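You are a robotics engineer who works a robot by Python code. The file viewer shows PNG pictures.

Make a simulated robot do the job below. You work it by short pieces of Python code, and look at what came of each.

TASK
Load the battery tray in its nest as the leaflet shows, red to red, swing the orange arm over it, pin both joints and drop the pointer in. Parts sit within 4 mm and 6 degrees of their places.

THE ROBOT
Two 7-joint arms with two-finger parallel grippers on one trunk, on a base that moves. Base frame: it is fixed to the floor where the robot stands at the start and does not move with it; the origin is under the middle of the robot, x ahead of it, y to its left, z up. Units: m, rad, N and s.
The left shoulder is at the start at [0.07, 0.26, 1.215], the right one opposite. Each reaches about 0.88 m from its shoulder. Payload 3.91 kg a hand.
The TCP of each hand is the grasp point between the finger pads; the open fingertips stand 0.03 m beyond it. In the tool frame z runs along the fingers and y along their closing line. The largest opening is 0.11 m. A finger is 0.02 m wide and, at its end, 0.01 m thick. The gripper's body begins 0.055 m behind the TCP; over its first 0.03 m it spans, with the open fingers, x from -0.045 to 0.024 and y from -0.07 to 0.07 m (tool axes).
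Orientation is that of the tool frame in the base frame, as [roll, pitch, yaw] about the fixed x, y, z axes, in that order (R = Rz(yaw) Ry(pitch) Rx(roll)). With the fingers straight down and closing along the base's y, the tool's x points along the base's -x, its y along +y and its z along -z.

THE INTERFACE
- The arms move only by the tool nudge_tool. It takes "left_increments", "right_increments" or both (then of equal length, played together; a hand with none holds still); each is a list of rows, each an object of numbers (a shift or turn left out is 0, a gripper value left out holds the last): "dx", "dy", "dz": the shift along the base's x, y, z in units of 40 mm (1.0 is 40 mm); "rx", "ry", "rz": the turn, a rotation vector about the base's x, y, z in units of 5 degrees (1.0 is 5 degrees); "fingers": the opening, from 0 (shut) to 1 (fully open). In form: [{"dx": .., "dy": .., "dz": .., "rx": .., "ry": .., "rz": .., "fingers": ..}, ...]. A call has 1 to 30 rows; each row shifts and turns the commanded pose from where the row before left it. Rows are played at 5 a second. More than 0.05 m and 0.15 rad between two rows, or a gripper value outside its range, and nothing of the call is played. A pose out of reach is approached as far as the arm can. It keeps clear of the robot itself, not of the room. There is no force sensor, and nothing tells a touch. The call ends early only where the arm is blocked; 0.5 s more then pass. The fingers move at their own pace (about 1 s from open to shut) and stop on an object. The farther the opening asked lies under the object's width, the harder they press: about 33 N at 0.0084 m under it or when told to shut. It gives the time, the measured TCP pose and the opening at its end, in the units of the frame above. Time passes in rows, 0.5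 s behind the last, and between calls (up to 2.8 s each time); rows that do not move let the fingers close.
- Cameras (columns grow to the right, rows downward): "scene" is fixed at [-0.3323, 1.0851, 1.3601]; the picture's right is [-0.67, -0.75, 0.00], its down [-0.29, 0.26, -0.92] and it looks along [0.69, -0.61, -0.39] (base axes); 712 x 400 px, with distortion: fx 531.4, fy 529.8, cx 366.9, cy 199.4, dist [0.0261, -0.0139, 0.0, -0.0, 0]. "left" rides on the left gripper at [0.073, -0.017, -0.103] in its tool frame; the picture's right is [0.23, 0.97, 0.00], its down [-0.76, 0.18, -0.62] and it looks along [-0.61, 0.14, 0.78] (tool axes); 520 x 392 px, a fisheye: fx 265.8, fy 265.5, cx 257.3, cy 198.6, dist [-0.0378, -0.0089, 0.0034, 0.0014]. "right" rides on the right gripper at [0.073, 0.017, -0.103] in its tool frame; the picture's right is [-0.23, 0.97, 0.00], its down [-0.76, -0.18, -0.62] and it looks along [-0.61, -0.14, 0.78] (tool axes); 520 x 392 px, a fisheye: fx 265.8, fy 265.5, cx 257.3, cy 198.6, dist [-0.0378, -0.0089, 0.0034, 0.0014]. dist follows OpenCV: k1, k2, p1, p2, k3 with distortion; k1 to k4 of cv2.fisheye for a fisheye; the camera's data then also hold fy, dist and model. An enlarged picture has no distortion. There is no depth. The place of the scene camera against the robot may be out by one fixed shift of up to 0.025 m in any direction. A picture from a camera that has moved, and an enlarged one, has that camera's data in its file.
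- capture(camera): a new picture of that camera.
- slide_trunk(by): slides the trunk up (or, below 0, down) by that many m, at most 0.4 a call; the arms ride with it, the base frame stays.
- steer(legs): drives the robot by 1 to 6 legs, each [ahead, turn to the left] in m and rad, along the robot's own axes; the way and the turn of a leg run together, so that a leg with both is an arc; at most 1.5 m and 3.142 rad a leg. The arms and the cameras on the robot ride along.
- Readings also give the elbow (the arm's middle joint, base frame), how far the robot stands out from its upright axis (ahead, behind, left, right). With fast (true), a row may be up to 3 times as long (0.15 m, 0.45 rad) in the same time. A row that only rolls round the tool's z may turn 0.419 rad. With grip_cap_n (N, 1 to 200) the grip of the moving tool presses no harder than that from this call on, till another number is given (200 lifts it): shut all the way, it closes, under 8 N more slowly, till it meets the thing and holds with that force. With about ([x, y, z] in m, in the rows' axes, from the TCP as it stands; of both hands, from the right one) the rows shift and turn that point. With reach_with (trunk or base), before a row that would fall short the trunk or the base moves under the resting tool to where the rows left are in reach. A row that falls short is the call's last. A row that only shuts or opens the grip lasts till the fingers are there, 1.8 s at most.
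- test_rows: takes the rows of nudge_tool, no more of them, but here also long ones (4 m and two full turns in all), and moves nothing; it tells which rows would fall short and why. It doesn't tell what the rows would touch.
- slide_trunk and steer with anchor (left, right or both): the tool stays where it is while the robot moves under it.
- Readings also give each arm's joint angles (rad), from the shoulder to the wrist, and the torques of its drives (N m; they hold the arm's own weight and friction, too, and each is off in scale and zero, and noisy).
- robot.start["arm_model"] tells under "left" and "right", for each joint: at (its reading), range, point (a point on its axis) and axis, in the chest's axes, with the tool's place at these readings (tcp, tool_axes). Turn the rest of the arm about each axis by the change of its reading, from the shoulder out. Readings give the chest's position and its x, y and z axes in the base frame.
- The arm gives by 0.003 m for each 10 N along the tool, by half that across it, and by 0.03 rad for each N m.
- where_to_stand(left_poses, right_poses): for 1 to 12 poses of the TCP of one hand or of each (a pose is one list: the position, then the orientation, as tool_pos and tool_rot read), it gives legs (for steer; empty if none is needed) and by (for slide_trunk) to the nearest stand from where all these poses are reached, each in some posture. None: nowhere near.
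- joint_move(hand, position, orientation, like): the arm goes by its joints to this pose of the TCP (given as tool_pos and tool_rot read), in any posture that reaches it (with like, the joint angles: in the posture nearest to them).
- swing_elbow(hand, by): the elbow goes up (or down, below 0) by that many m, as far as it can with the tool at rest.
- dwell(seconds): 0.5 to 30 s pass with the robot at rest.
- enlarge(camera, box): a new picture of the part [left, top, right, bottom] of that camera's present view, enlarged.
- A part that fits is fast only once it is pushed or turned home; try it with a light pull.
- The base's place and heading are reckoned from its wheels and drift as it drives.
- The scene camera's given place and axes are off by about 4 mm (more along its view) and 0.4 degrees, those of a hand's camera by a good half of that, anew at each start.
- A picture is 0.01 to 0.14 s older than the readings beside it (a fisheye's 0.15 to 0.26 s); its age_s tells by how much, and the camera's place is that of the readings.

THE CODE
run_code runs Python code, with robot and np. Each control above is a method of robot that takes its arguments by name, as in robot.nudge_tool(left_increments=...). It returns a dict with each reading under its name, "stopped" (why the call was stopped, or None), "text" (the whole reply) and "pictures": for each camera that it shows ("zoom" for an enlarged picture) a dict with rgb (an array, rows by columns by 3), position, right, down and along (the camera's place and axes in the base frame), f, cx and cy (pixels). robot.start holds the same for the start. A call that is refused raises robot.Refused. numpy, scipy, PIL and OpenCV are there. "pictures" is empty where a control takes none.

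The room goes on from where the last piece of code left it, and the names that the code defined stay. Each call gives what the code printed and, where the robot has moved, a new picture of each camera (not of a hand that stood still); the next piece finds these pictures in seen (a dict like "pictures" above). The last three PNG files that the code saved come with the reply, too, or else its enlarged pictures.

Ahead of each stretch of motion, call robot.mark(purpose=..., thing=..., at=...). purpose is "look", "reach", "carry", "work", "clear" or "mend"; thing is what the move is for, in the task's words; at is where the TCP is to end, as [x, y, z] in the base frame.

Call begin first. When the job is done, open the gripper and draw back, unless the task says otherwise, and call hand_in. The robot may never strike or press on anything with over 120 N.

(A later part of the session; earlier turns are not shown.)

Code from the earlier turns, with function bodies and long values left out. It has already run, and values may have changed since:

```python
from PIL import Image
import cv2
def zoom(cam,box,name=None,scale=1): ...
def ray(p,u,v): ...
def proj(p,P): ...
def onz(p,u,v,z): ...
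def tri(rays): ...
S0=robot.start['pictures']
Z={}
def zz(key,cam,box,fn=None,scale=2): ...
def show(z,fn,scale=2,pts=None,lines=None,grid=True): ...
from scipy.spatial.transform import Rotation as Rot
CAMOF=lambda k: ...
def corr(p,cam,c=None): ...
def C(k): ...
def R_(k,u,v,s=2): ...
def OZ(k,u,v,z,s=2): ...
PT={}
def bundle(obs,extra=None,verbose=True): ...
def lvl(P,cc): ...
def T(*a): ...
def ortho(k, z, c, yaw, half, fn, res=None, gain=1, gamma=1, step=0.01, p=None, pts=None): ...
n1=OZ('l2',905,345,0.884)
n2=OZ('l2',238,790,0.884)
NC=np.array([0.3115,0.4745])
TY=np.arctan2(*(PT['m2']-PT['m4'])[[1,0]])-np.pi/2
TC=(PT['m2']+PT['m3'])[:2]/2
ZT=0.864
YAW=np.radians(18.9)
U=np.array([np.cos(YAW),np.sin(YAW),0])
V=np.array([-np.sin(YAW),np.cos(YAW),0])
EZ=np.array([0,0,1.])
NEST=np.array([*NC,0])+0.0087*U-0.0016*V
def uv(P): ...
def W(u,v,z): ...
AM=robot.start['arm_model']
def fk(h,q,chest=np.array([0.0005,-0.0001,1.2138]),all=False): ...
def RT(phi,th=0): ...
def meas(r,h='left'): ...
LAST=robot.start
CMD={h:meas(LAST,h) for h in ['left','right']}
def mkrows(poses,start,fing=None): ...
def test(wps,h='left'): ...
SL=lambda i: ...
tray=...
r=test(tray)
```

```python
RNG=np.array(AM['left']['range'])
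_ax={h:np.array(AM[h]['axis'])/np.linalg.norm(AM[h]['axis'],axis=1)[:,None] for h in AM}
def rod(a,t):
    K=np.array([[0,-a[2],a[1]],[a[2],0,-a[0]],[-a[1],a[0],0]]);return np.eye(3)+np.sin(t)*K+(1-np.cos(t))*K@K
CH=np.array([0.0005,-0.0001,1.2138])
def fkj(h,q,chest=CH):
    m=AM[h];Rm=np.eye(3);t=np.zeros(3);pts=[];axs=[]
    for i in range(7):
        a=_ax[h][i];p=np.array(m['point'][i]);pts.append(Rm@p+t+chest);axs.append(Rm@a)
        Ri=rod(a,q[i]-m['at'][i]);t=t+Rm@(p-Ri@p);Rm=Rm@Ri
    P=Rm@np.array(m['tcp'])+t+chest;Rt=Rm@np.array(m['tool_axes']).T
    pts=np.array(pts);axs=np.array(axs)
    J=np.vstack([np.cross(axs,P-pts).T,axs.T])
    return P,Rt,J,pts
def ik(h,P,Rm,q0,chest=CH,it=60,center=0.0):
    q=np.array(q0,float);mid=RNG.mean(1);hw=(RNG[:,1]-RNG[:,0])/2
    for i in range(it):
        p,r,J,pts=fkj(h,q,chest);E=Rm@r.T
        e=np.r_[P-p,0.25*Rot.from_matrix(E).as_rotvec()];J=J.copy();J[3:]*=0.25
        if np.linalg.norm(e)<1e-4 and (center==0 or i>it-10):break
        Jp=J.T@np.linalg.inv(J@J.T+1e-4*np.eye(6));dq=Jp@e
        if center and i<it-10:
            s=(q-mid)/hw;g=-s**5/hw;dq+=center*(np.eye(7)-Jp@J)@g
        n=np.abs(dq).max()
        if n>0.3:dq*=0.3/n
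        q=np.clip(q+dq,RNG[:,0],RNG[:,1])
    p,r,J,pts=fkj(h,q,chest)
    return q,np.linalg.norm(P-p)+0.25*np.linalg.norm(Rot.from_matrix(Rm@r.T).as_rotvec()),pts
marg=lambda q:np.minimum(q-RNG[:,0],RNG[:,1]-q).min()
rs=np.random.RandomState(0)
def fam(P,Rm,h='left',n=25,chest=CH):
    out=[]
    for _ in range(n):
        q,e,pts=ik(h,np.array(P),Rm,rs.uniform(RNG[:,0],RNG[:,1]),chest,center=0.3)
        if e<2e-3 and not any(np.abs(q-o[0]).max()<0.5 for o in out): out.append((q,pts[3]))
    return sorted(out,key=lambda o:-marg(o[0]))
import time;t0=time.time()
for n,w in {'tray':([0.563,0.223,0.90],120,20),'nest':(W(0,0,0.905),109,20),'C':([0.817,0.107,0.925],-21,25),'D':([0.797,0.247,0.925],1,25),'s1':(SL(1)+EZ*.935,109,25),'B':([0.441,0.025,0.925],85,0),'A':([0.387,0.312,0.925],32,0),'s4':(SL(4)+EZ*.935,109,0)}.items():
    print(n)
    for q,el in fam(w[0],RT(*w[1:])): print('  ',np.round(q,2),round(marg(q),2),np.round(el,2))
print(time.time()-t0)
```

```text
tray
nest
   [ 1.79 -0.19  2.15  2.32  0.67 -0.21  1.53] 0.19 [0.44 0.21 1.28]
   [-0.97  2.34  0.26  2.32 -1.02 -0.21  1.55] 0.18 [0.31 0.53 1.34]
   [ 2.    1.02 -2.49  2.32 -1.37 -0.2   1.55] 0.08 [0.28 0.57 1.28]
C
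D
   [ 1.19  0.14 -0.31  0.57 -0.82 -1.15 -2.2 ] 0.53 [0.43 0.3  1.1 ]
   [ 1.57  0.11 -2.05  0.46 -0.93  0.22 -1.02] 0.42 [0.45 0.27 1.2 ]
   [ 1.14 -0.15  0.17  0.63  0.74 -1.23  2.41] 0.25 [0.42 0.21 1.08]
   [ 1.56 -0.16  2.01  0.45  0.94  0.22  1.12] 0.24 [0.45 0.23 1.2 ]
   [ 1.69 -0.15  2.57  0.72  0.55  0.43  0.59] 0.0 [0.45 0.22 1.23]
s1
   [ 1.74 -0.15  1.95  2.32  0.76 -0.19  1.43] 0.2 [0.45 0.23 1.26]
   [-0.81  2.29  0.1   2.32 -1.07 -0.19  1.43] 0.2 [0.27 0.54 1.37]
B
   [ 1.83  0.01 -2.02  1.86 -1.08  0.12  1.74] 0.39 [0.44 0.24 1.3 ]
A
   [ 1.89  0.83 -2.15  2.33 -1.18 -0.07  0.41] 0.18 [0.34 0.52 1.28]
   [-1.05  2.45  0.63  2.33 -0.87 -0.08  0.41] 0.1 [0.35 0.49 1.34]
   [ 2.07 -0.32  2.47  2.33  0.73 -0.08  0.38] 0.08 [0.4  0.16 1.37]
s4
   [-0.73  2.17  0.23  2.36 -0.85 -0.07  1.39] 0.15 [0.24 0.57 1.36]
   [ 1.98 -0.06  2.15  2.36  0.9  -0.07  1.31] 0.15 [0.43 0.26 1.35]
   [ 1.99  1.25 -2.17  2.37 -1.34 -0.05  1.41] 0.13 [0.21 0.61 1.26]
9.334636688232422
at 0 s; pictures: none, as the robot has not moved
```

```python
def best(P,Rm,q0=(1.8,0.4,-2.0,1.6,-1.0,0.1,1.0),dz=0):
    b=None
    for s in range(3):
        q00=np.array(q0)+(rs.randn(7)*0.3 if s else 0)
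        q,e,pts=ik('left',np.array(P),Rm,q00,CH+EZ*dz,center=0.3)
        if e<1e-3 and (b is None or marg(q)>marg(b[0])): b=(q,pts[3])
    return 'none' if b is None else '%s m%.2f el%s'%(np.round(b[0],2),marg(b[0]),np.round(b[1],2))
KP={'tray0':([0.563,0.223,0.90],120,0),'tray10':([0.563,0.223,0.90],120,10),'tray-':([0.563,0.223,0.90],-60,0),'nest0':(W(0,0,0.905),109,0),'nest0up':(W(0,0,1.0),109,0),'nest-':(W(0,0,0.905),-71,0),
'C25':([0.817,0.107,0.925],-21,25),'C30':([0.817,0.107,0.925],-21,30),'C35':([0.817,0.107,0.925],-21,35),'D25':([0.797,0.247,0.925],1,25),'s1_30':(SL(1)+EZ*.935,109,30),'s1_30up':(SL(1)+EZ*1.0,109,30),'s2_25up':(SL(2)+EZ*1.0,109,25),'B':([0.441,0.025,0.925],85,0),'Aup':([0.387,0.312,1.02],32,0),'s4up':(SL(4)+EZ*1.02,109,0)}
for dz in (-0.08,0,0.08):
    print('dz',dz)
    for n,w in KP.items(): print('  ',n,best(w[0],RT(*w[1:]),dz=dz))
```

```text
dz -0.08
   tray0 [ 1.94  0.42 -2.14  1.64 -1.13  0.31  1.72] m0.33 el[0.41 0.39 1.25]
   tray10 [ 1.97  0.26 -2.27  1.53 -1.18  0.44  1.71] m0.29 el[0.42 0.33 1.26]
   tray- [ 1.95  0.41 -2.15  1.64 -1.12  0.31 -1.42] m0.34 el[0.41 0.39 1.25]
   nest0 none
   nest0up none
   nest- none
   C25 none
   C30 [ 1.69 -0.11 -2.35  0.41 -0.71  0.55 -0.98] m0.22 el[0.44 0.2  1.16]
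   C35 [ 1.65  0.02 -1.91  0.55 -0.85  0.18 -1.24] m0.42 el[0.45 0.24 1.15]
   D25 [ 1.71  0.13 -2.06  0.53 -1.04  0.26 -1.  ] m0.43 el[0.45 0.28 1.17]
   s1_30 none
   s1_30up none
   s2_25up none
   B [ 2.02  0.03 -1.98  1.91 -1.06  0.3   1.78] m0.41 el[0.42 0.24 1.29]
   Aup [ 2.43  0.82 -2.14  2.35 -1.24  0.46  0.43] m0.16 el[0.27 0.52 1.33]
   s4up [ 2.7   1.14 -2.37  2.38 -1.47  0.47  1.42] m0.00 el[0.17 0.59 1.29]
dz 0
   tray0 [ 1.75  0.42 -2.09  1.58 -1.12  0.16  1.67] m0.34 el[0.42 0.39 1.26]
   tray10 [ 1.78  0.26 -2.22  1.46 -1.17  0.29  1.68] m0.29 el[0.44 0.33 1.27]
   tray- [ 1.76  0.42 -2.11  1.58 -1.11  0.17 -1.46] m0.36 el[0.42 0.39 1.26]
   nest0 [ 1.75  1.43 -1.96  2.27 -1.39 -0.12  1.15] m0.07 el[0.15 0.63 1.22]
   nest0up none
   nest- [ 1.78  1.43 -2.    2.27 -1.38 -0.12 -1.99] m0.08 el[0.15 0.63 1.22]
   C25 none
   C30 [ 1.54 -0.14 -2.51  0.33 -0.52  0.57 -0.84] m0.06 el[0.44 0.19 1.18]
   C35 [ 1.51 -0.03 -1.96  0.43 -0.73  0.18 -1.27] m0.37 el[0.45 0.22 1.18]
   D25 [ 1.56  0.11 -2.04  0.45 -0.94  0.21 -1.03] m0.42 el[0.45 0.27 1.2 ]
   s1_30 none
   s1_30up none
   s2_25up none
   B [ 1.83  0.01 -2.02  1.86 -1.07  0.12  1.74] m0.39 el[0.44 0.24 1.3 ]
   Aup [ 2.2   0.83 -2.16  2.39 -1.2   0.21  0.46] m0.13 el[0.3  0.52 1.36]
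   s4up [ 2.39  1.22 -2.28  2.42 -1.42  0.22  1.45] m0.04 el[0.19 0.61 1.31]
dz 0.08
   tray0 [ 1.54  0.41 -2.02  1.45 -1.11  0.03  1.57] m0.36 el[0.43 0.38 1.27]
   tray10 [ 1.59  0.25 -2.17  1.32 -1.17  0.16  1.6 ] m0.29 el[0.44 0.33 1.28]
   tray- [ 1.55  0.4  -2.05  1.45 -1.09  0.04 -1.56] m0.38 el[0.43 0.38 1.27]
   nest0 [ 1.35  1.38 -1.83  2.13 -1.18 -0.28  1.03] m0.29 el[0.17 0.63 1.26]
   nest0up [ 1.85  1.44 -2.01  2.29 -1.43 -0.08  1.17] m0.04 el[0.15 0.63 1.3 ]
   nest- [ 1.38  1.38 -1.87  2.13 -1.17 -0.28 -2.11] m0.30 el[0.17 0.63 1.27]
   C25 none
   C30 none
   C35 none
   D25 [ 1.43  0.02 -2.45  0.33 -0.63  0.45 -0.73] m0.12 el[0.44 0.25 1.22]
   s1_30 [ 1.8   1.   -2.54  2.17 -1.39 -0.37  1.52] m0.03 el[0.29 0.57 1.32]
   s1_30up none
   s2_25up [ 2.06  0.97 -2.57  2.33 -1.4  -0.19  1.58] m0.00 el[0.28 0.56 1.38]
   B [ 1.62  0.   -2.04  1.75 -1.1  -0.03  1.64] m0.37 el[0.45 0.23 1.3 ]
   Aup [ 1.94  0.83 -2.16  2.34 -1.18 -0.03  0.42] m0.17 el[0.33 0.52 1.38]
   s4up [ 2.02  1.25 -2.18  2.37 -1.34 -0.03  1.41] m0.12 el[0.21 0.61 1.34]
at 0 s; pictures: none, as the robot has not moved
```

```python
def rodb(a,t):
    K=np.array([[0,-a[2],a[1]],[a[2],0,-a[0]],[-a[1],a[0],0]]);return np.eye(3)+np.sin(t)[:,None,None]*K+(1-np.cos(t))[:,None,None]*(K@K)
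def fkb(h,Q):
    m=AM[h];N=len(Q);Rm=np.tile(np.eye(3),(N,1,1));t=np.zeros((N,3));pts=[];axs=[]
    for i in range(7):
        a=_ax[h][i];p=np.array(m['point'][i]);pts.append(Rm@p+t);axs.append(Rm@a)
        Ri=rodb(a,Q[:,i]-m['at'][i]);t=t+np.einsum('nij,nj->ni',Rm,p-Ri@p);Rm=Rm@Ri
    P=Rm@np.array(m['tcp'])+t;Rt=Rm@np.array(m['tool_axes']).T
    pts=np.stack(pts,1);axs=np.stack(axs,1)
    J=np.concatenate([np.cross(axs,P[:,None]-pts),0.25*axs],2).transpose(0,2,1)
    return P,Rt,J,pts
def ikb(h,P,Rm,Q,it=80,free7=False):
    Q=Q.copy();lo,hi=RNG[:,0].copy(),RNG[:,1].copy()
    if free7: lo[6],hi[6]=-20,20
    for i in range(it):
        p,r,J,pts=fkb(h,Q);e=np.concatenate([P-p,0.25*Rot.from_matrix(Rm@r.transpose(0,2,1)).as_rotvec()],1)
        Jp=J.transpose(0,2,1)@np.linalg.inv(J@J.transpose(0,2,1)+1e-4*np.eye(6));dq=(Jp@e[...,None])[...,0]
        if i<it-10:
            g=np.exp(-(Q-lo)/0.15)-np.exp(-(hi-Q)/0.15);dq+=0.5*((np.eye(7)-Jp@J)@g[...,None])[...,0]
        n=np.abs(dq).max(1,keepdims=True);dq*=np.minimum(1,0.3/np.maximum(n,1e-9));Q=np.clip(Q+dq,lo,hi)
    p,r,J,pts=fkb(h,Q);e=np.linalg.norm(np.concatenate([P-p,0.25*Rot.from_matrix(Rm@r.transpose(0,2,1)).as_rotvec()],1),axis=1)
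    return Q,np.where(e<1.5e-3,np.minimum(Q-lo,hi-Q).min(1),-e),pts
xs=np.arange(-0.1,0.81,0.05);ys=np.arange(-0.25,0.96,0.05);zs=np.arange(-0.55,-0.04,0.05)
G=np.stack(np.meshgrid(xs,ys,zs,indexing='ij'),-1).reshape(-1,3)
az=np.arctan2(G[:,1]-0.26,G[:,0]-0.07)
Q0=np.tile([1.6,0.4,-1.9,1.6,-1.0,0.1,0.],(len(G),1));Q0[:,1]=np.clip(0.5+az,-0.3,2.4)
t0=time.time();Q,M,pts=ikb('left',G,np.tile(RT(60),(len(G),1,1)),Q0,free7=True);print(time.time()-t0)
MM=M.reshape(len(xs),len(ys),len(zs))
for z in (-0.45,-0.35,-0.25,-0.15):
    k=int(np.argmin(abs(zs-z)));print('z',z);print('      '+' '.join('%3d'%round(y*100) for y in ys[::-1]))
    for i in range(len(xs))[::-1]: print('%5.2f '%xs[i]+' '.join(('%3d'%round(m*100) if m>0 else '  .') for m in MM[i,::-1,k]))
```

```text
.   .   .   .   .   .   .
 0.60   .   .   .   .   .   .   .   .  30  45  45  45  45  45  44  43  42  41  28   9   .   .   .   .   .
 0.55   .   .   .   .   .   .  10  47  46  46  46  46  46  45  45  45  44  43  38  25   9   .   .   .   .
 0.50   .   .   .   .   .  20  48  48  48  47  47  46  46  45  45  44  44  43  42  31  18   2   .   .   .
 0.45   .   .   .   .  17  50  50  49  48  48  47  46  45  44  44  44  43  43  42  33  21   8   .   .   .
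 0.40   .   .   .   6  53  52  51  50  49  48  47  45  44  43  42  42  42  42  40  32  20   9   .   .   .
 0.35   .   .   .  44  55  55  54  53  51  49  47  45  41  37  37  39  39  39  38  29  18   7   .   .   .
 0.30   .   .  20  60  60  60  59  58  56  52  42  33  27  24  23  25  30  36  35  23  14   4   .   .   .
 0.25   .   .  44  67  68  68  68  66  54  42  31  22  16  12  11  13  18  26  26  16   7   .   .   .   .
 0.20   .   .  62  73  71  70  70  61  46  34  23  14   7   2   1   3   8  17  14   6   .   .   .   .   .
 0.15   .   .  73  69  66  65  65  55  41  28  17   8   0   .   .   .   1   5   0   .   .   .   .   .   .
 0.10   .  15  72  64  60  58  58  52  38  25  15   6   .   .   .   .   .   .   .   .   .   .   .   .   .
 0.05   .  15  71  59  48  43  43  42  14   8   .   .   .   .   .   .   .   .   .   .   .   .   .   .   .
 0.00   .   .   .  25  27  26  23  18  14   8   1   .   .   .   .   .   .   .   .   .   .   .   .   .   .
-0.05   .   .   .  28  29  25  21  16  10   4   .   .   .   .   1   3   .   .   .   .   .   .   .   .   .
-0.10   .   .   .  30  27  21  17  12   5   .   .   .   .   .   6   3   .   .   .   .   .   .   .   .   .
z -0.35
       95  90  85  80  75  70  65  60  55  50  45  40  35  30  25  20  15  10   5   0  -5 -10 -15 -20 -25
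 0.80   .   .   .   .   .   .   .   .   .   .   .   .   .   .   .   .   .   .   .   .   .   .   .   .   .
 0.75   .   .   .   .   .   .   .   .   .   .   .   .   .   .   .   .   .   .   .   .   .   .   .   .   .
 0.70   .   .   .   .   .   .   .   .   .   .   .   .   2  11  13   7   .   .   .   .   .   .   .   .   .
 0.65   .   .   .   .   .   .   .   .   .  19  33  35  36  37  37  37  37  34  18   0   .   .   .   .   .
 0.60   .   .   .   .   .   .   .  17  33  35  36  37  38  39  39  40  40  40  34  20   2   .   .   .   .
 0.55   .   .   .   .   .   .  33  33  34  35  36  37  38  39  40  41  42  42  41  29  15   .   .   .   .
 0.50   .   .   .   .   .  32  32  33  33  34  35  36  37  39  40  41  42  43  42  32  20   6   .   .   .
 0.45   .   .   .   .  33  31  31  31  31  32  33  35  36  38  39  41  42  43  43  33  21   9   .   .   .
 0.40   .   .   .  18  30  29  28  27  28  29  31  32  34  32  31  33  37  43  43  31  20   9   .   .   .
 0.35   .   .   .  30  27  24  23  23  23  25  27  25  18  14  13  16  20  28  38  27  17   6   .   .   .
 0.30   .   .  23  27  23  24  24  23  20  20  20  10   2   .   .   .   5  14  24  20  11   1   .   .   .
 0.25   .   4  31  26  35  39  40  38  33  20   7   .   .   .   .   .   .   1  12  11   3   .   .   .   .
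 0.20   .  17  29  44  50  53  53  42  26  11   .   .   .   .   .   .   .   .   2   .   .   .   .   .   .
 0.15   .  31  49  57  61  62  54  37  20   5   .   .   .   .   .   .   .   .   .   .   .   .   .   .   .
 0.10   .  45  64  67  59  53  50  34  18   3   .   .   .   .   .   .   .   .   .   .   .   .   .   .   .
 0.05   .  57  64  60  52  46  42  33  17   3   .   .   .   .   .   .   .   .   .   .   .   .   .   .   .
 0.00   .  14  48  54  45  41  39  35  20   6   .   .   .   .   .   .   .   .   .   .   .   .   .   .   .
-0.05   .   .  36  46  40  38  40  35  24  11   .   .   .   .   .   .   .   .   .   .   .   .   .   .   .
-0.10   .   .  28  40  34  32  25  19  14   8   .   .   .   .   .   .   .   .   .   .   .   .   .   .   .
z -0.25
       95  90  85  80  75  70  65  60  55  50  45  40  35  30  25  20  15  10   5   0  -5 -10 -15 -20 -25
 0.80   .   .   .   .   .   .   .   .   .   .   .   .   .   .   .   .   .   .   .   .   .   .   .   .   .
 0.75   .   .   .   .   .   .   .   .   .   .   .   .   .   .   .   .   .   .   .   .   .   .   .   .   .
 0.70   .   .   .   .   .   .   .   .   .   .   .   .   8  17  19  16   7   .   .   .   .   .   .   .   .
 0.65   .   .   .   .   .   .   .   .   .  18  24  27  29  31  32  33  34  34  23   6   .   .   .   .   .
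 0.60   .   .   .   .   .   .   .  14  22  24  27  29  31  33  35  37  38  39  36  22   6   .   .   .   .
 0.55   .   .   .   .   .   .  17  20  22  24  26  29  32  34  37  39  41  42  42  30  17   1   .   .   .
 0.50   .   .   .   .   .  15  17  18  20  22  25  28  31  34  37  40  42  44  45  34  21   8   .   .   .
 0.45   .   .   .   .  12  12  12  13  15  18  21  25  29  33  37  40  43  46  46  35  23  11   .   .   .
 0.40   .   .   .   0   8   5   4   5   8  12  17  22  23  19  18  20  25  32  42  33  22  11   .   .   .
 0.35   .   .   .   5   .   .   .   .   .   3  11  12   4   1   .   2   8  16  26  30  19   8   .   .   .
 0.30   .   .   .   .   .  57  55  49  33   .   2   .   .   .   .   .   .   1  12  24  14   4   .   .   .
 0.25   .   .   .  61  57  54  52  39  23   8   .   .   .   .   .   .   .   .   .  13   6   .   .   .   .
 0.20   .   .   .  59  54  50  47  31  14   .   .   .   .   .   .   .   .   .   .   2   .   .   .   .   .
 0.15   .  70  64  55  48  43  40  26   8   .   .   .   .   .   .   .   .   .   .   .   .   .   .   .   .
 0.10   .  71  60  50  42  36  31  23   5   .   .   .   .   .   .   .   .   .   .   .   .   .   .   .   .
 0.05   .  72  56  44  35  28  22  18   5   .   .   .   .   .   .   .   .   .   .   .   .   .   .   .   .
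 0.00   .  70  52  39  29  22  18  20   8   .   .   .   .   .   .   .   .   .   .   .   .   .   .   .   .
-0.05   .  55  49  35  26  24  30  29  13   .   .   .   .   .   .   .   .   .   .   .   .   .   .   .   .
-0.10   .  27  47  32  26  30  31  24  17   7   .   .   .   .   .   .   .   .   .   .   .   .   .   .   .
z -0.15
       95  90  85  80  75  70  65  60  55  50  45  40  35  30  25  20  15  10   5   0  -5 -10 -15 -20 -25
 0.80   .   .   .   .   .   .   .   .   .   .   .   .   .   .   .   .   .   .   .   .   .   .   .   .   .
 0.75   .   .   .   .   .   .   .   .   .   .   .   .   .   .   .   .   .   .   .   .   .   .   .   .   .
 0.70   .   .   .   .   .   .   .   .   .   .   .   .   .   .   .   .   .   .   .   .   .   .   .   .   .
 0.65   .   .   .   .   .   .   .   .   .   .  12  17  21  24  26  27  27  26  20   4   .   .   .   .   .
 0.60   .   .   .   .   .   .   .   .   9  13  17  21  24  28  31  33  35  36  34  20   5   .   .   .   .
 0.55   .   .   .   .   .   .   .   6  10  14  18  21  25  29  33  37  39  41  42  29  16   0   .   .   .
 0.50   .   .   .   .   .   .   2   5   8  11  16  20  25  30  35  39  42  45  46  34  22   8   .   .   .
 0.45   .   .   .   .   .   .   .   .   2   7  12  18  24  30  36  39  43  48  49  37  25  13   .   .   .
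 0.40   .   .   .   .   .   .   .   .   .   0   8  15  22  18  17  19  24  31  41  38  26  14   1   .   .
 0.35   .   .   .   .   .   .   .   .   .   .   1  10   3   .   .   1   7  15  25  37  25  13   1   .   .
 0.30   .   .   3   .   .   .  40   .   .   .   .   .   .   .   .   .   .   .  11  24  22  10   .   .   .
 0.25   .  16   .   .  39  37  35  35  22   6   .   .   .   .   .   .   .   .   .  12  16   6   .   .   .
 0.20   .  14   .  41  36  33  31  30  13   .   .   .   .   .   .   .   .   .   .   3   9   .   .   .   .
 0.15   .  59  46  38  32  28  24  23   6   .   .   .   .   .   .   .   .   .   .   .   2   .   .   .   .
 0.10  15  59  44  34  27  21  17  14   2   .   .   .   .   .   .   .   .   .   .   .   .   .   .   .   .
 0.05  15  58  41  30  21  14   8   4   1   .   .   .   .   .   .   .   .   .   .   .   .   .   .   .   .
 0.00   .  57  39  26  16   7   .   .   .   .   .   .   .   .   .   .   .   .   .   .   .   .   .   .   .
-0.05   .  57  37  23  11   0   .   .   .   .   .   .   .   .   .   .   .   .   .   .   .   .   .   .   .
-0.10   .  54  37  21   9  20  23  17  11   4   .   .   .   .   .   .   .   .   .   .   .   .   .   .   .
at 0 s; pictures: none, as the robot has not moved
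```

```python
q0=np.array(robot.start['left_joint angles'])
for dz in (0.1,0.13):
  for tgt in ([0.50,0.30,1.20],[0.55,0.24,1.12],[0.563,0.223,1.03]):
    ch=CH+EZ*dz
    q1,e,pts=ik('left',np.array(tgt),RT(120),[1.8,0.5,-2.1,1.6,-1.1,0.2,1.6],ch,center=0.3)
    print(dz,tgt,np.round(q1,2),round(e,4),round(marg(q1),2))
    if dz==0.1:
      for s in np.linspace(0,1,9):
        P,Rt,J,pts=fkj('left',q0+(q1-q0)*s,ch);print('    ',np.round(P,2),np.round(Rt[:,2],2),'el',np.round(pts[3],2))
ch=CH+EZ*0.12
for n,w in {'nest':(W(0,0,0.905),109),'nestup':(W(0,0,0.99),109),'A':([0.387,0.312,0.93],32),'Aup':([0.387,0.312,1.0],32),'s4up':(SL(4)+EZ*1.0,109),'s3up':(SL(3)+EZ*1.01,109),'Bup':([0.441,0.025,1.0],85)}.items(): print(n,best(w[0],RT(w[1]),dz=0.12))
```

```text
0.1 [0.5, 0.3, 1.2] [ 2.31  0.62 -2.23  1.9  -1.21  0.49  1.7 ] 0.0 0.26
     [0.35 0.53 1.29] [ 0. -0. -1.] el [0.1  0.54 1.57]
     [0.32 0.56 1.24] [ 0.09 -0.21 -0.97] el [0.05 0.59 1.5 ]
     [0.32 0.54 1.17] [ 0.14 -0.41 -0.9 ] el [0.04 0.62 1.41]
     [0.35 0.49 1.13] [ 0.12 -0.57 -0.81] el [0.07 0.64 1.34]
     [0.39 0.42 1.1 ] [ 0.04 -0.65 -0.76] el [0.14 0.63 1.3 ]
     [0.43 0.35 1.11] [-0.07 -0.64 -0.77] el [0.22 0.61 1.3 ]
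     [0.45 0.3  1.12] [-0.14 -0.51 -0.85] el [0.29 0.57 1.35]
     [0.48 0.28 1.15] [-0.12 -0.29 -0.95] el [0.32 0.52 1.42]
     [0.5 0.3 1.2] [ 0. -0. -1.] el [0.32 0.46 1.52]
0.1 [0.55, 0.24, 1.12] [ 2.05  0.46 -2.16  1.72 -1.15  0.37  1.73] 0.0 0.32
     [0.35 0.53 1.29] [ 0. -0. -1.] el [0.1  0.54 1.57]
     [0.33 0.56 1.23] [ 0.09 -0.21 -0.97] el [0.05 0.6  1.49]
     [0.33 0.54 1.15] [ 0.14 -0.41 -0.9 ] el [0.05 0.63 1.4 ]
     [0.37 0.49 1.09] [ 0.12 -0.57 -0.81] el [0.09 0.64 1.32]
     [0.41 0.41 1.06] [ 0.03 -0.66 -0.75] el [0.16 0.63 1.28]
     [0.45 0.33 1.05] [-0.08 -0.64 -0.76] el [0.25 0.59 1.27]
     [0.48 0.27 1.06] [-0.16 -0.52 -0.84] el [0.32 0.54 1.31]
     [0.51 0.24 1.08] [-0.14 -0.3  -0.94] el [0.38 0.48 1.37]
     [0.55 0.24 1.12] [ 0. -0. -1.] el [0.39 0.41 1.46]
0.1 [0.563, 0.223, 1.03] [ 1.82  0.42 -2.11  1.61 -1.13  0.21  1.7 ] 0.0 0.34
     [0.35 0.53 1.29] [ 0. -0. -1.] el [0.1  0.54 1.57]
     [0.33 0.56 1.22] [ 0.09 -0.2  -0.98] el [0.06 0.6  1.49]
     [0.34 0.56 1.14] [ 0.13 -0.38 -0.92] el [0.06 0.63 1.4 ]
     [0.37 0.5  1.07] [ 0.11 -0.53 -0.84] el [0.1  0.64 1.32]
     [0.41 0.43 1.02] [ 0.03 -0.61 -0.79] el [0.16 0.62 1.26]
     [0.45 0.34 0.99] [-0.08 -0.6  -0.79] el [0.25 0.59 1.24]
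     [0.48 0.27 0.99] [-0.15 -0.49 -0.86] el [0.33 0.53 1.26]
     [0.52 0.23 1.  ] [-0.14 -0.28 -0.95] el [0.39 0.47 1.31]
     [0.56 0.22 1.03] [ 0. -0. -1.] el [0.42 0.39 1.39]
0.13 [0.5, 0.3, 1.2] [ 2.23  0.64 -2.21  1.92 -1.2   0.42  1.71] 0.0 0.27
0.13 [0.55, 0.24, 1.12] [ 1.98  0.47 -2.15  1.71 -1.14  0.31  1.73] 0.0 0.33
0.13 [0.563, 0.223, 1.03] [ 1.75  0.42 -2.09  1.58 -1.12  0.16  1.67] 0.0 0.35
nest [ 1.15  1.34 -1.74  2.04 -1.08 -0.34  0.95] m0.39 el[0.17 0.62 1.28]
nestup [ 1.56  1.42 -1.89  2.21 -1.3  -0.2   1.1 ] m0.17 el[0.16 0.63 1.32]
A [ 1.49  0.83 -2.05  2.13 -1.13 -0.32  0.23] m0.33 el[0.34 0.52 1.3 ]
Aup [ 1.73  0.83 -2.12  2.27 -1.16 -0.18  0.36] m0.25 el[0.34 0.52 1.36]
s4up [ 1.71  1.25 -2.06  2.29 -1.27 -0.2   1.33] m0.20 el[0.22 0.61 1.34]
s3up [ 1.73  1.37 -2.01  2.27 -1.33 -0.16  1.2 ] m0.14 el[0.17 0.62 1.34]
Bup [ 1.71  0.   -2.04  1.81 -1.09  0.03  1.69] m0.38 el[0.45 0.23 1.37]
at 0 s; pictures: none, as the robot has not moved
```

```python
def brief(r,h='left'):
    global LAST
    LAST=r;p,Rm=meas(r,h)
    phi=np.degrees(np.arctan2(Rm[1,0],Rm[0,0]))
    print('t',r['time_s'],'stop',r['stopped'],'p',p,'phi %.2f'%phi,'z-axis',Rm[:,2],'w',r[h+'_grip_width'])
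    print('  q',r[h+'_joint angles'],'tq',r[h+'_joint torques'],'el',r[h+'_elbow'],'chest',r['chest position'],'base',r['robot x, y, heading'])
tgt=np.array([0.563,0.223,1.08])
robot.mark(purpose='reach',thing='battery tray',at=[0.563,0.223,0.90])
r=robot.slide_trunk(by=0.14);brief(r)
q1,e,pts=ik('left',tgt,RT(120),[1.8,0.5,-2.1,1.6,-1.1,0.2,1.6],np.array(r['chest position']),center=0.3);print(q1,e)
r=robot.joint_move(hand='left',position=tgt.tolist(),orientation=Rot.from_matrix(RT(120)).as_euler('xyz').tolist(),like=q1.tolist());brief(r);print(r['text'])
CMD['left']=(tgt,RT(120));CMD['right']=meas(r,'right')
```

```text
t 2.3 stop None p [0.3475 0.5294 1.3245] phi 179.97 z-axis [-0.001  -0.0016 -1.    ] w 0.11
  q [0.014, 2.3, 0.044, 1.979, -1.281, 0.682, 2.094] tq [9.07, 17.09, 4.74, -3.3, -0.42, -0.07, -0.11] el [0.0972, 0.5412, 1.6104] chest [0.0009, 0.0011, 1.3549] base [0.0017, 0.0027, 0.005]
[ 1.8434  0.418  -2.1173  1.6179 -1.1268  0.2287  1.7063] 1.106872089205434e-07
t 6.4 stop None p [0.5618 0.2228 1.0805] phi 119.98 z-axis [-0.0001  0.0011 -1.    ] w 0.11
  q [1.806, 0.433, -2.046, 1.602, -1.192, 0.204, 1.679] tq [23.56, -0.04, 5.77, -0.51, -0.39, -0.25, -0.11] el [0.4192, 0.3944, 1.4237] chest [0.0002, -0.0004, 1.3547] base [0.0017, 0.0027, 0.005]
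time_s: 6.4
left_tool_pos: [0.5618, 0.2228, 1.0805]
left_tool_rot: [-3.142, -0.001, 2.094]
left_grip_width: 0.11
left_joint angles: [1.806, 0.433, -2.046, 1.602, -1.192, 0.204, 1.679]
left_joint torques: [23.56, -0.04, 5.77, -0.51, -0.39, -0.25, -0.11]
left_elbow: [0.4192, 0.3944, 1.4237]
right_tool_pos: [0.3172, 0.0116, 1.3985]
right_tool_rot: [3.141, -0.002, 3.138]
right_grip_width: 0.1099
right_joint angles: [2.421, 0.035, -1.408, 1.897, -1.395, 0.855, -2.693]
right_joint torques: [12.25, 4.55, 4.71, -4.52, -0.09, -0.11, 0.09]
right_elbow: [0.3137, -0.2401, 1.6409]
trunk travel left (down, up): [-0.865, 0.075]
robot x, y, heading: [0.0017, 0.0027, 0.005]
stands out: [0.63, 0.284, 0.473, 0.323]
chest position: [0.0002, -0.0004, 1.3547]
chest axes: [[1.0, 0.0, -0.0003], [0.0, 1.0, 0.0], [0.0003, 0.0, 1.0]]
at 6 s; pictures: scene, right, left
```

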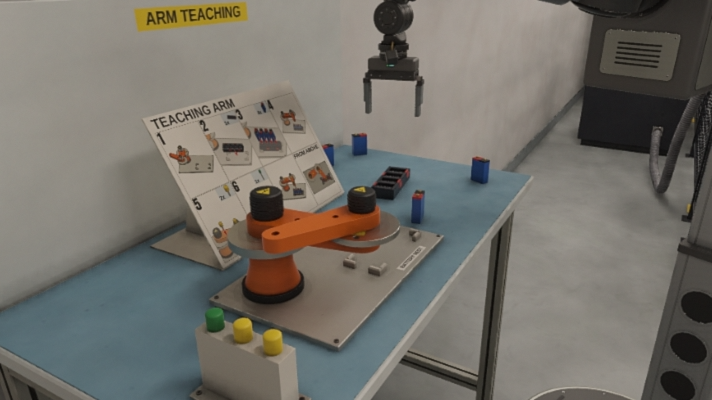

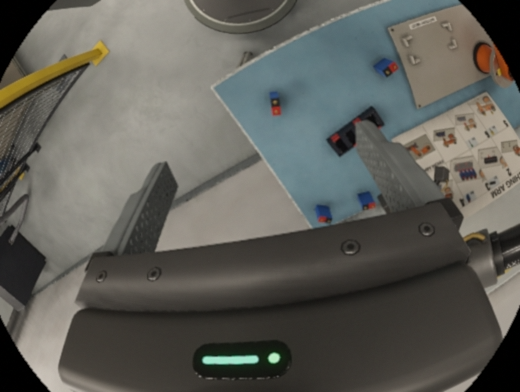

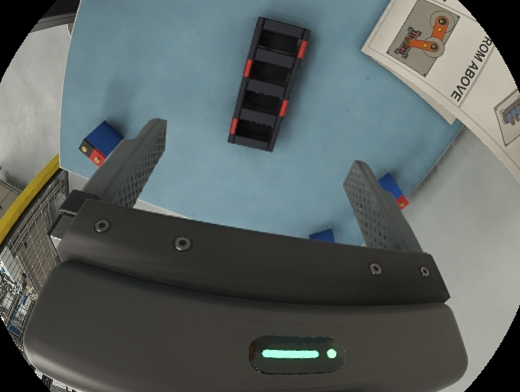

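```python
zz('l6','left',[195,10,345,160],'a.png')
zz('r4','right',[300,175,390,235],'b.png')
zz('l7','left',[370,5,480,105],'c.png')
```

```text
at 6 s; pictures: a.png, b.png, c.png
```

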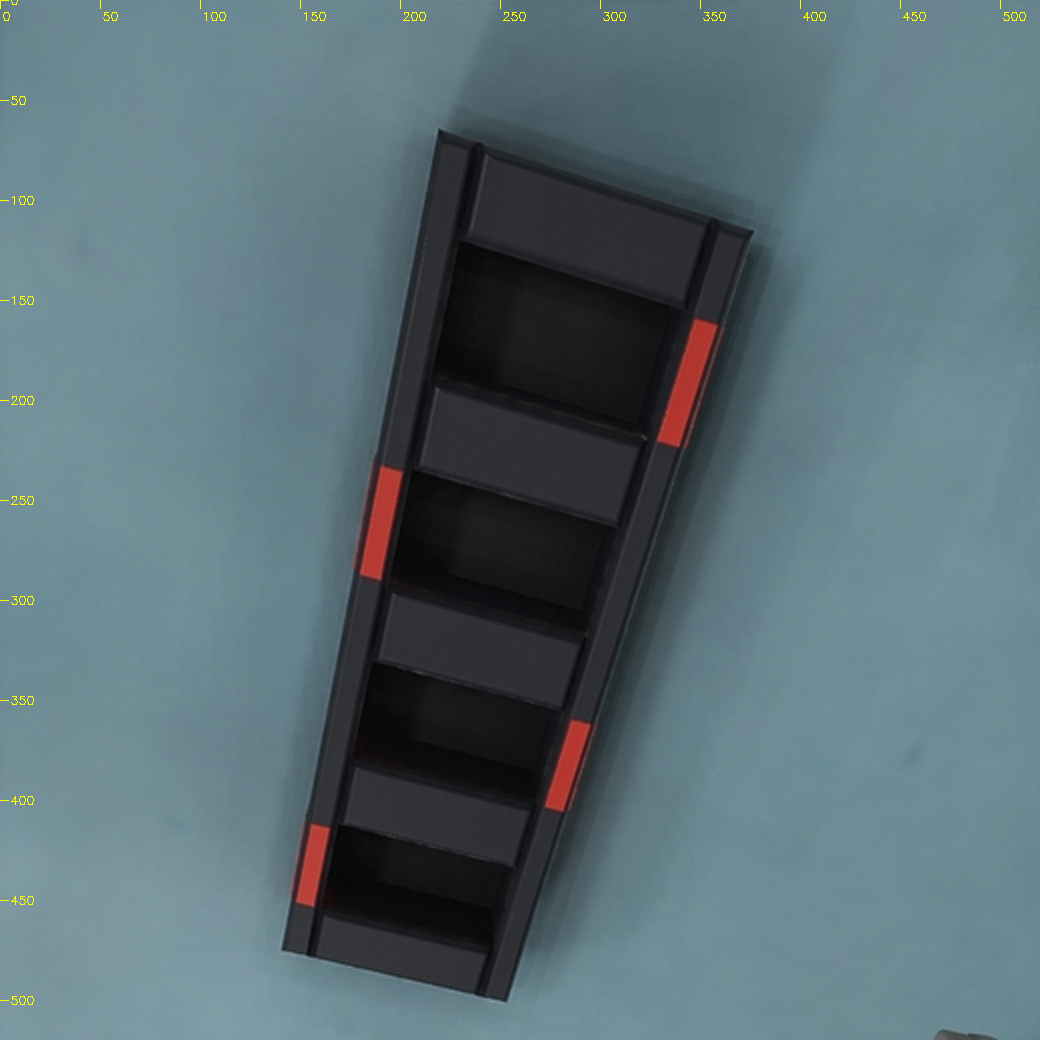

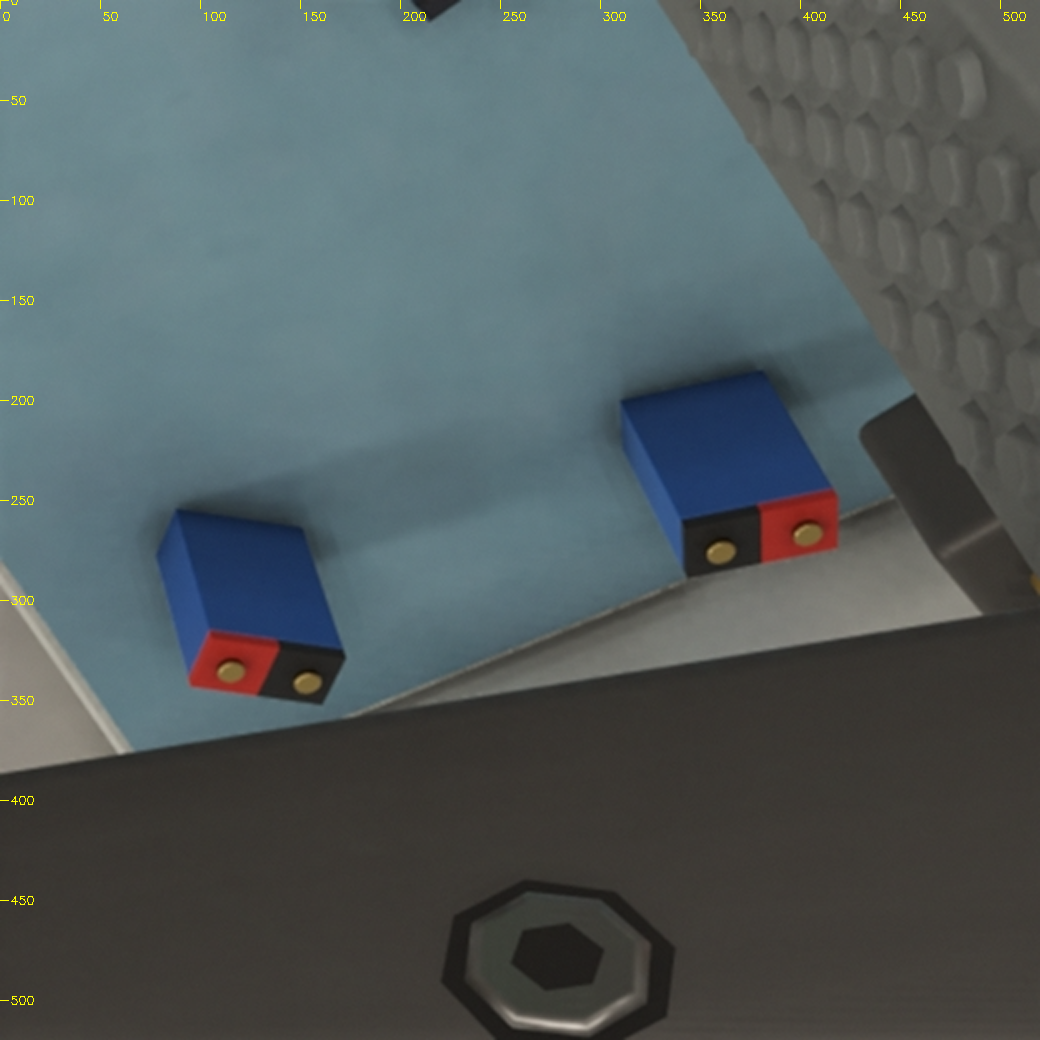

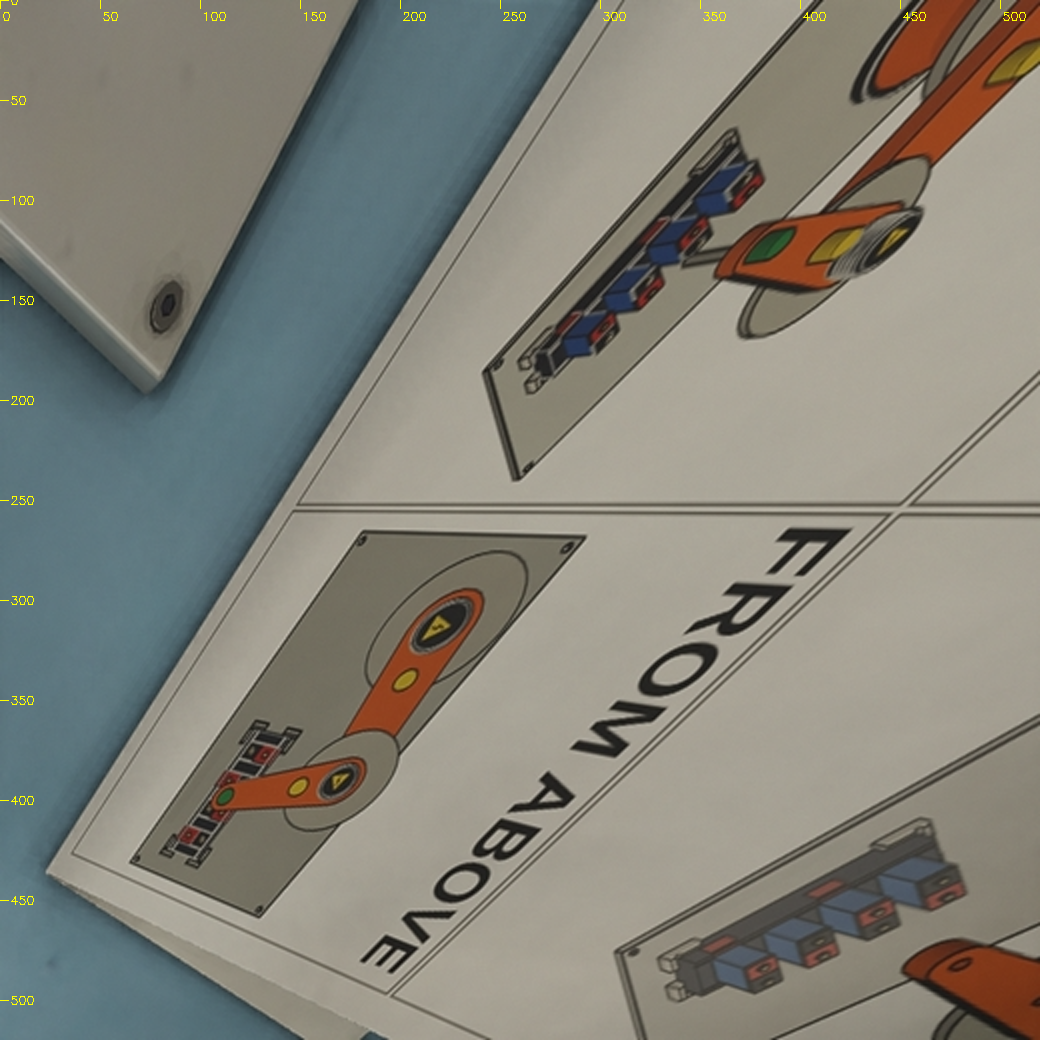

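```python
zz('s6','scene',[320,30,470,125],'a.png')
zz('l8','left',[300,150,430,250],'b.png')
zz('l9','left',[65,105,175,185],'c.png')
```

```text
at 6 s; pictures: a.png, b.png, c.png
```

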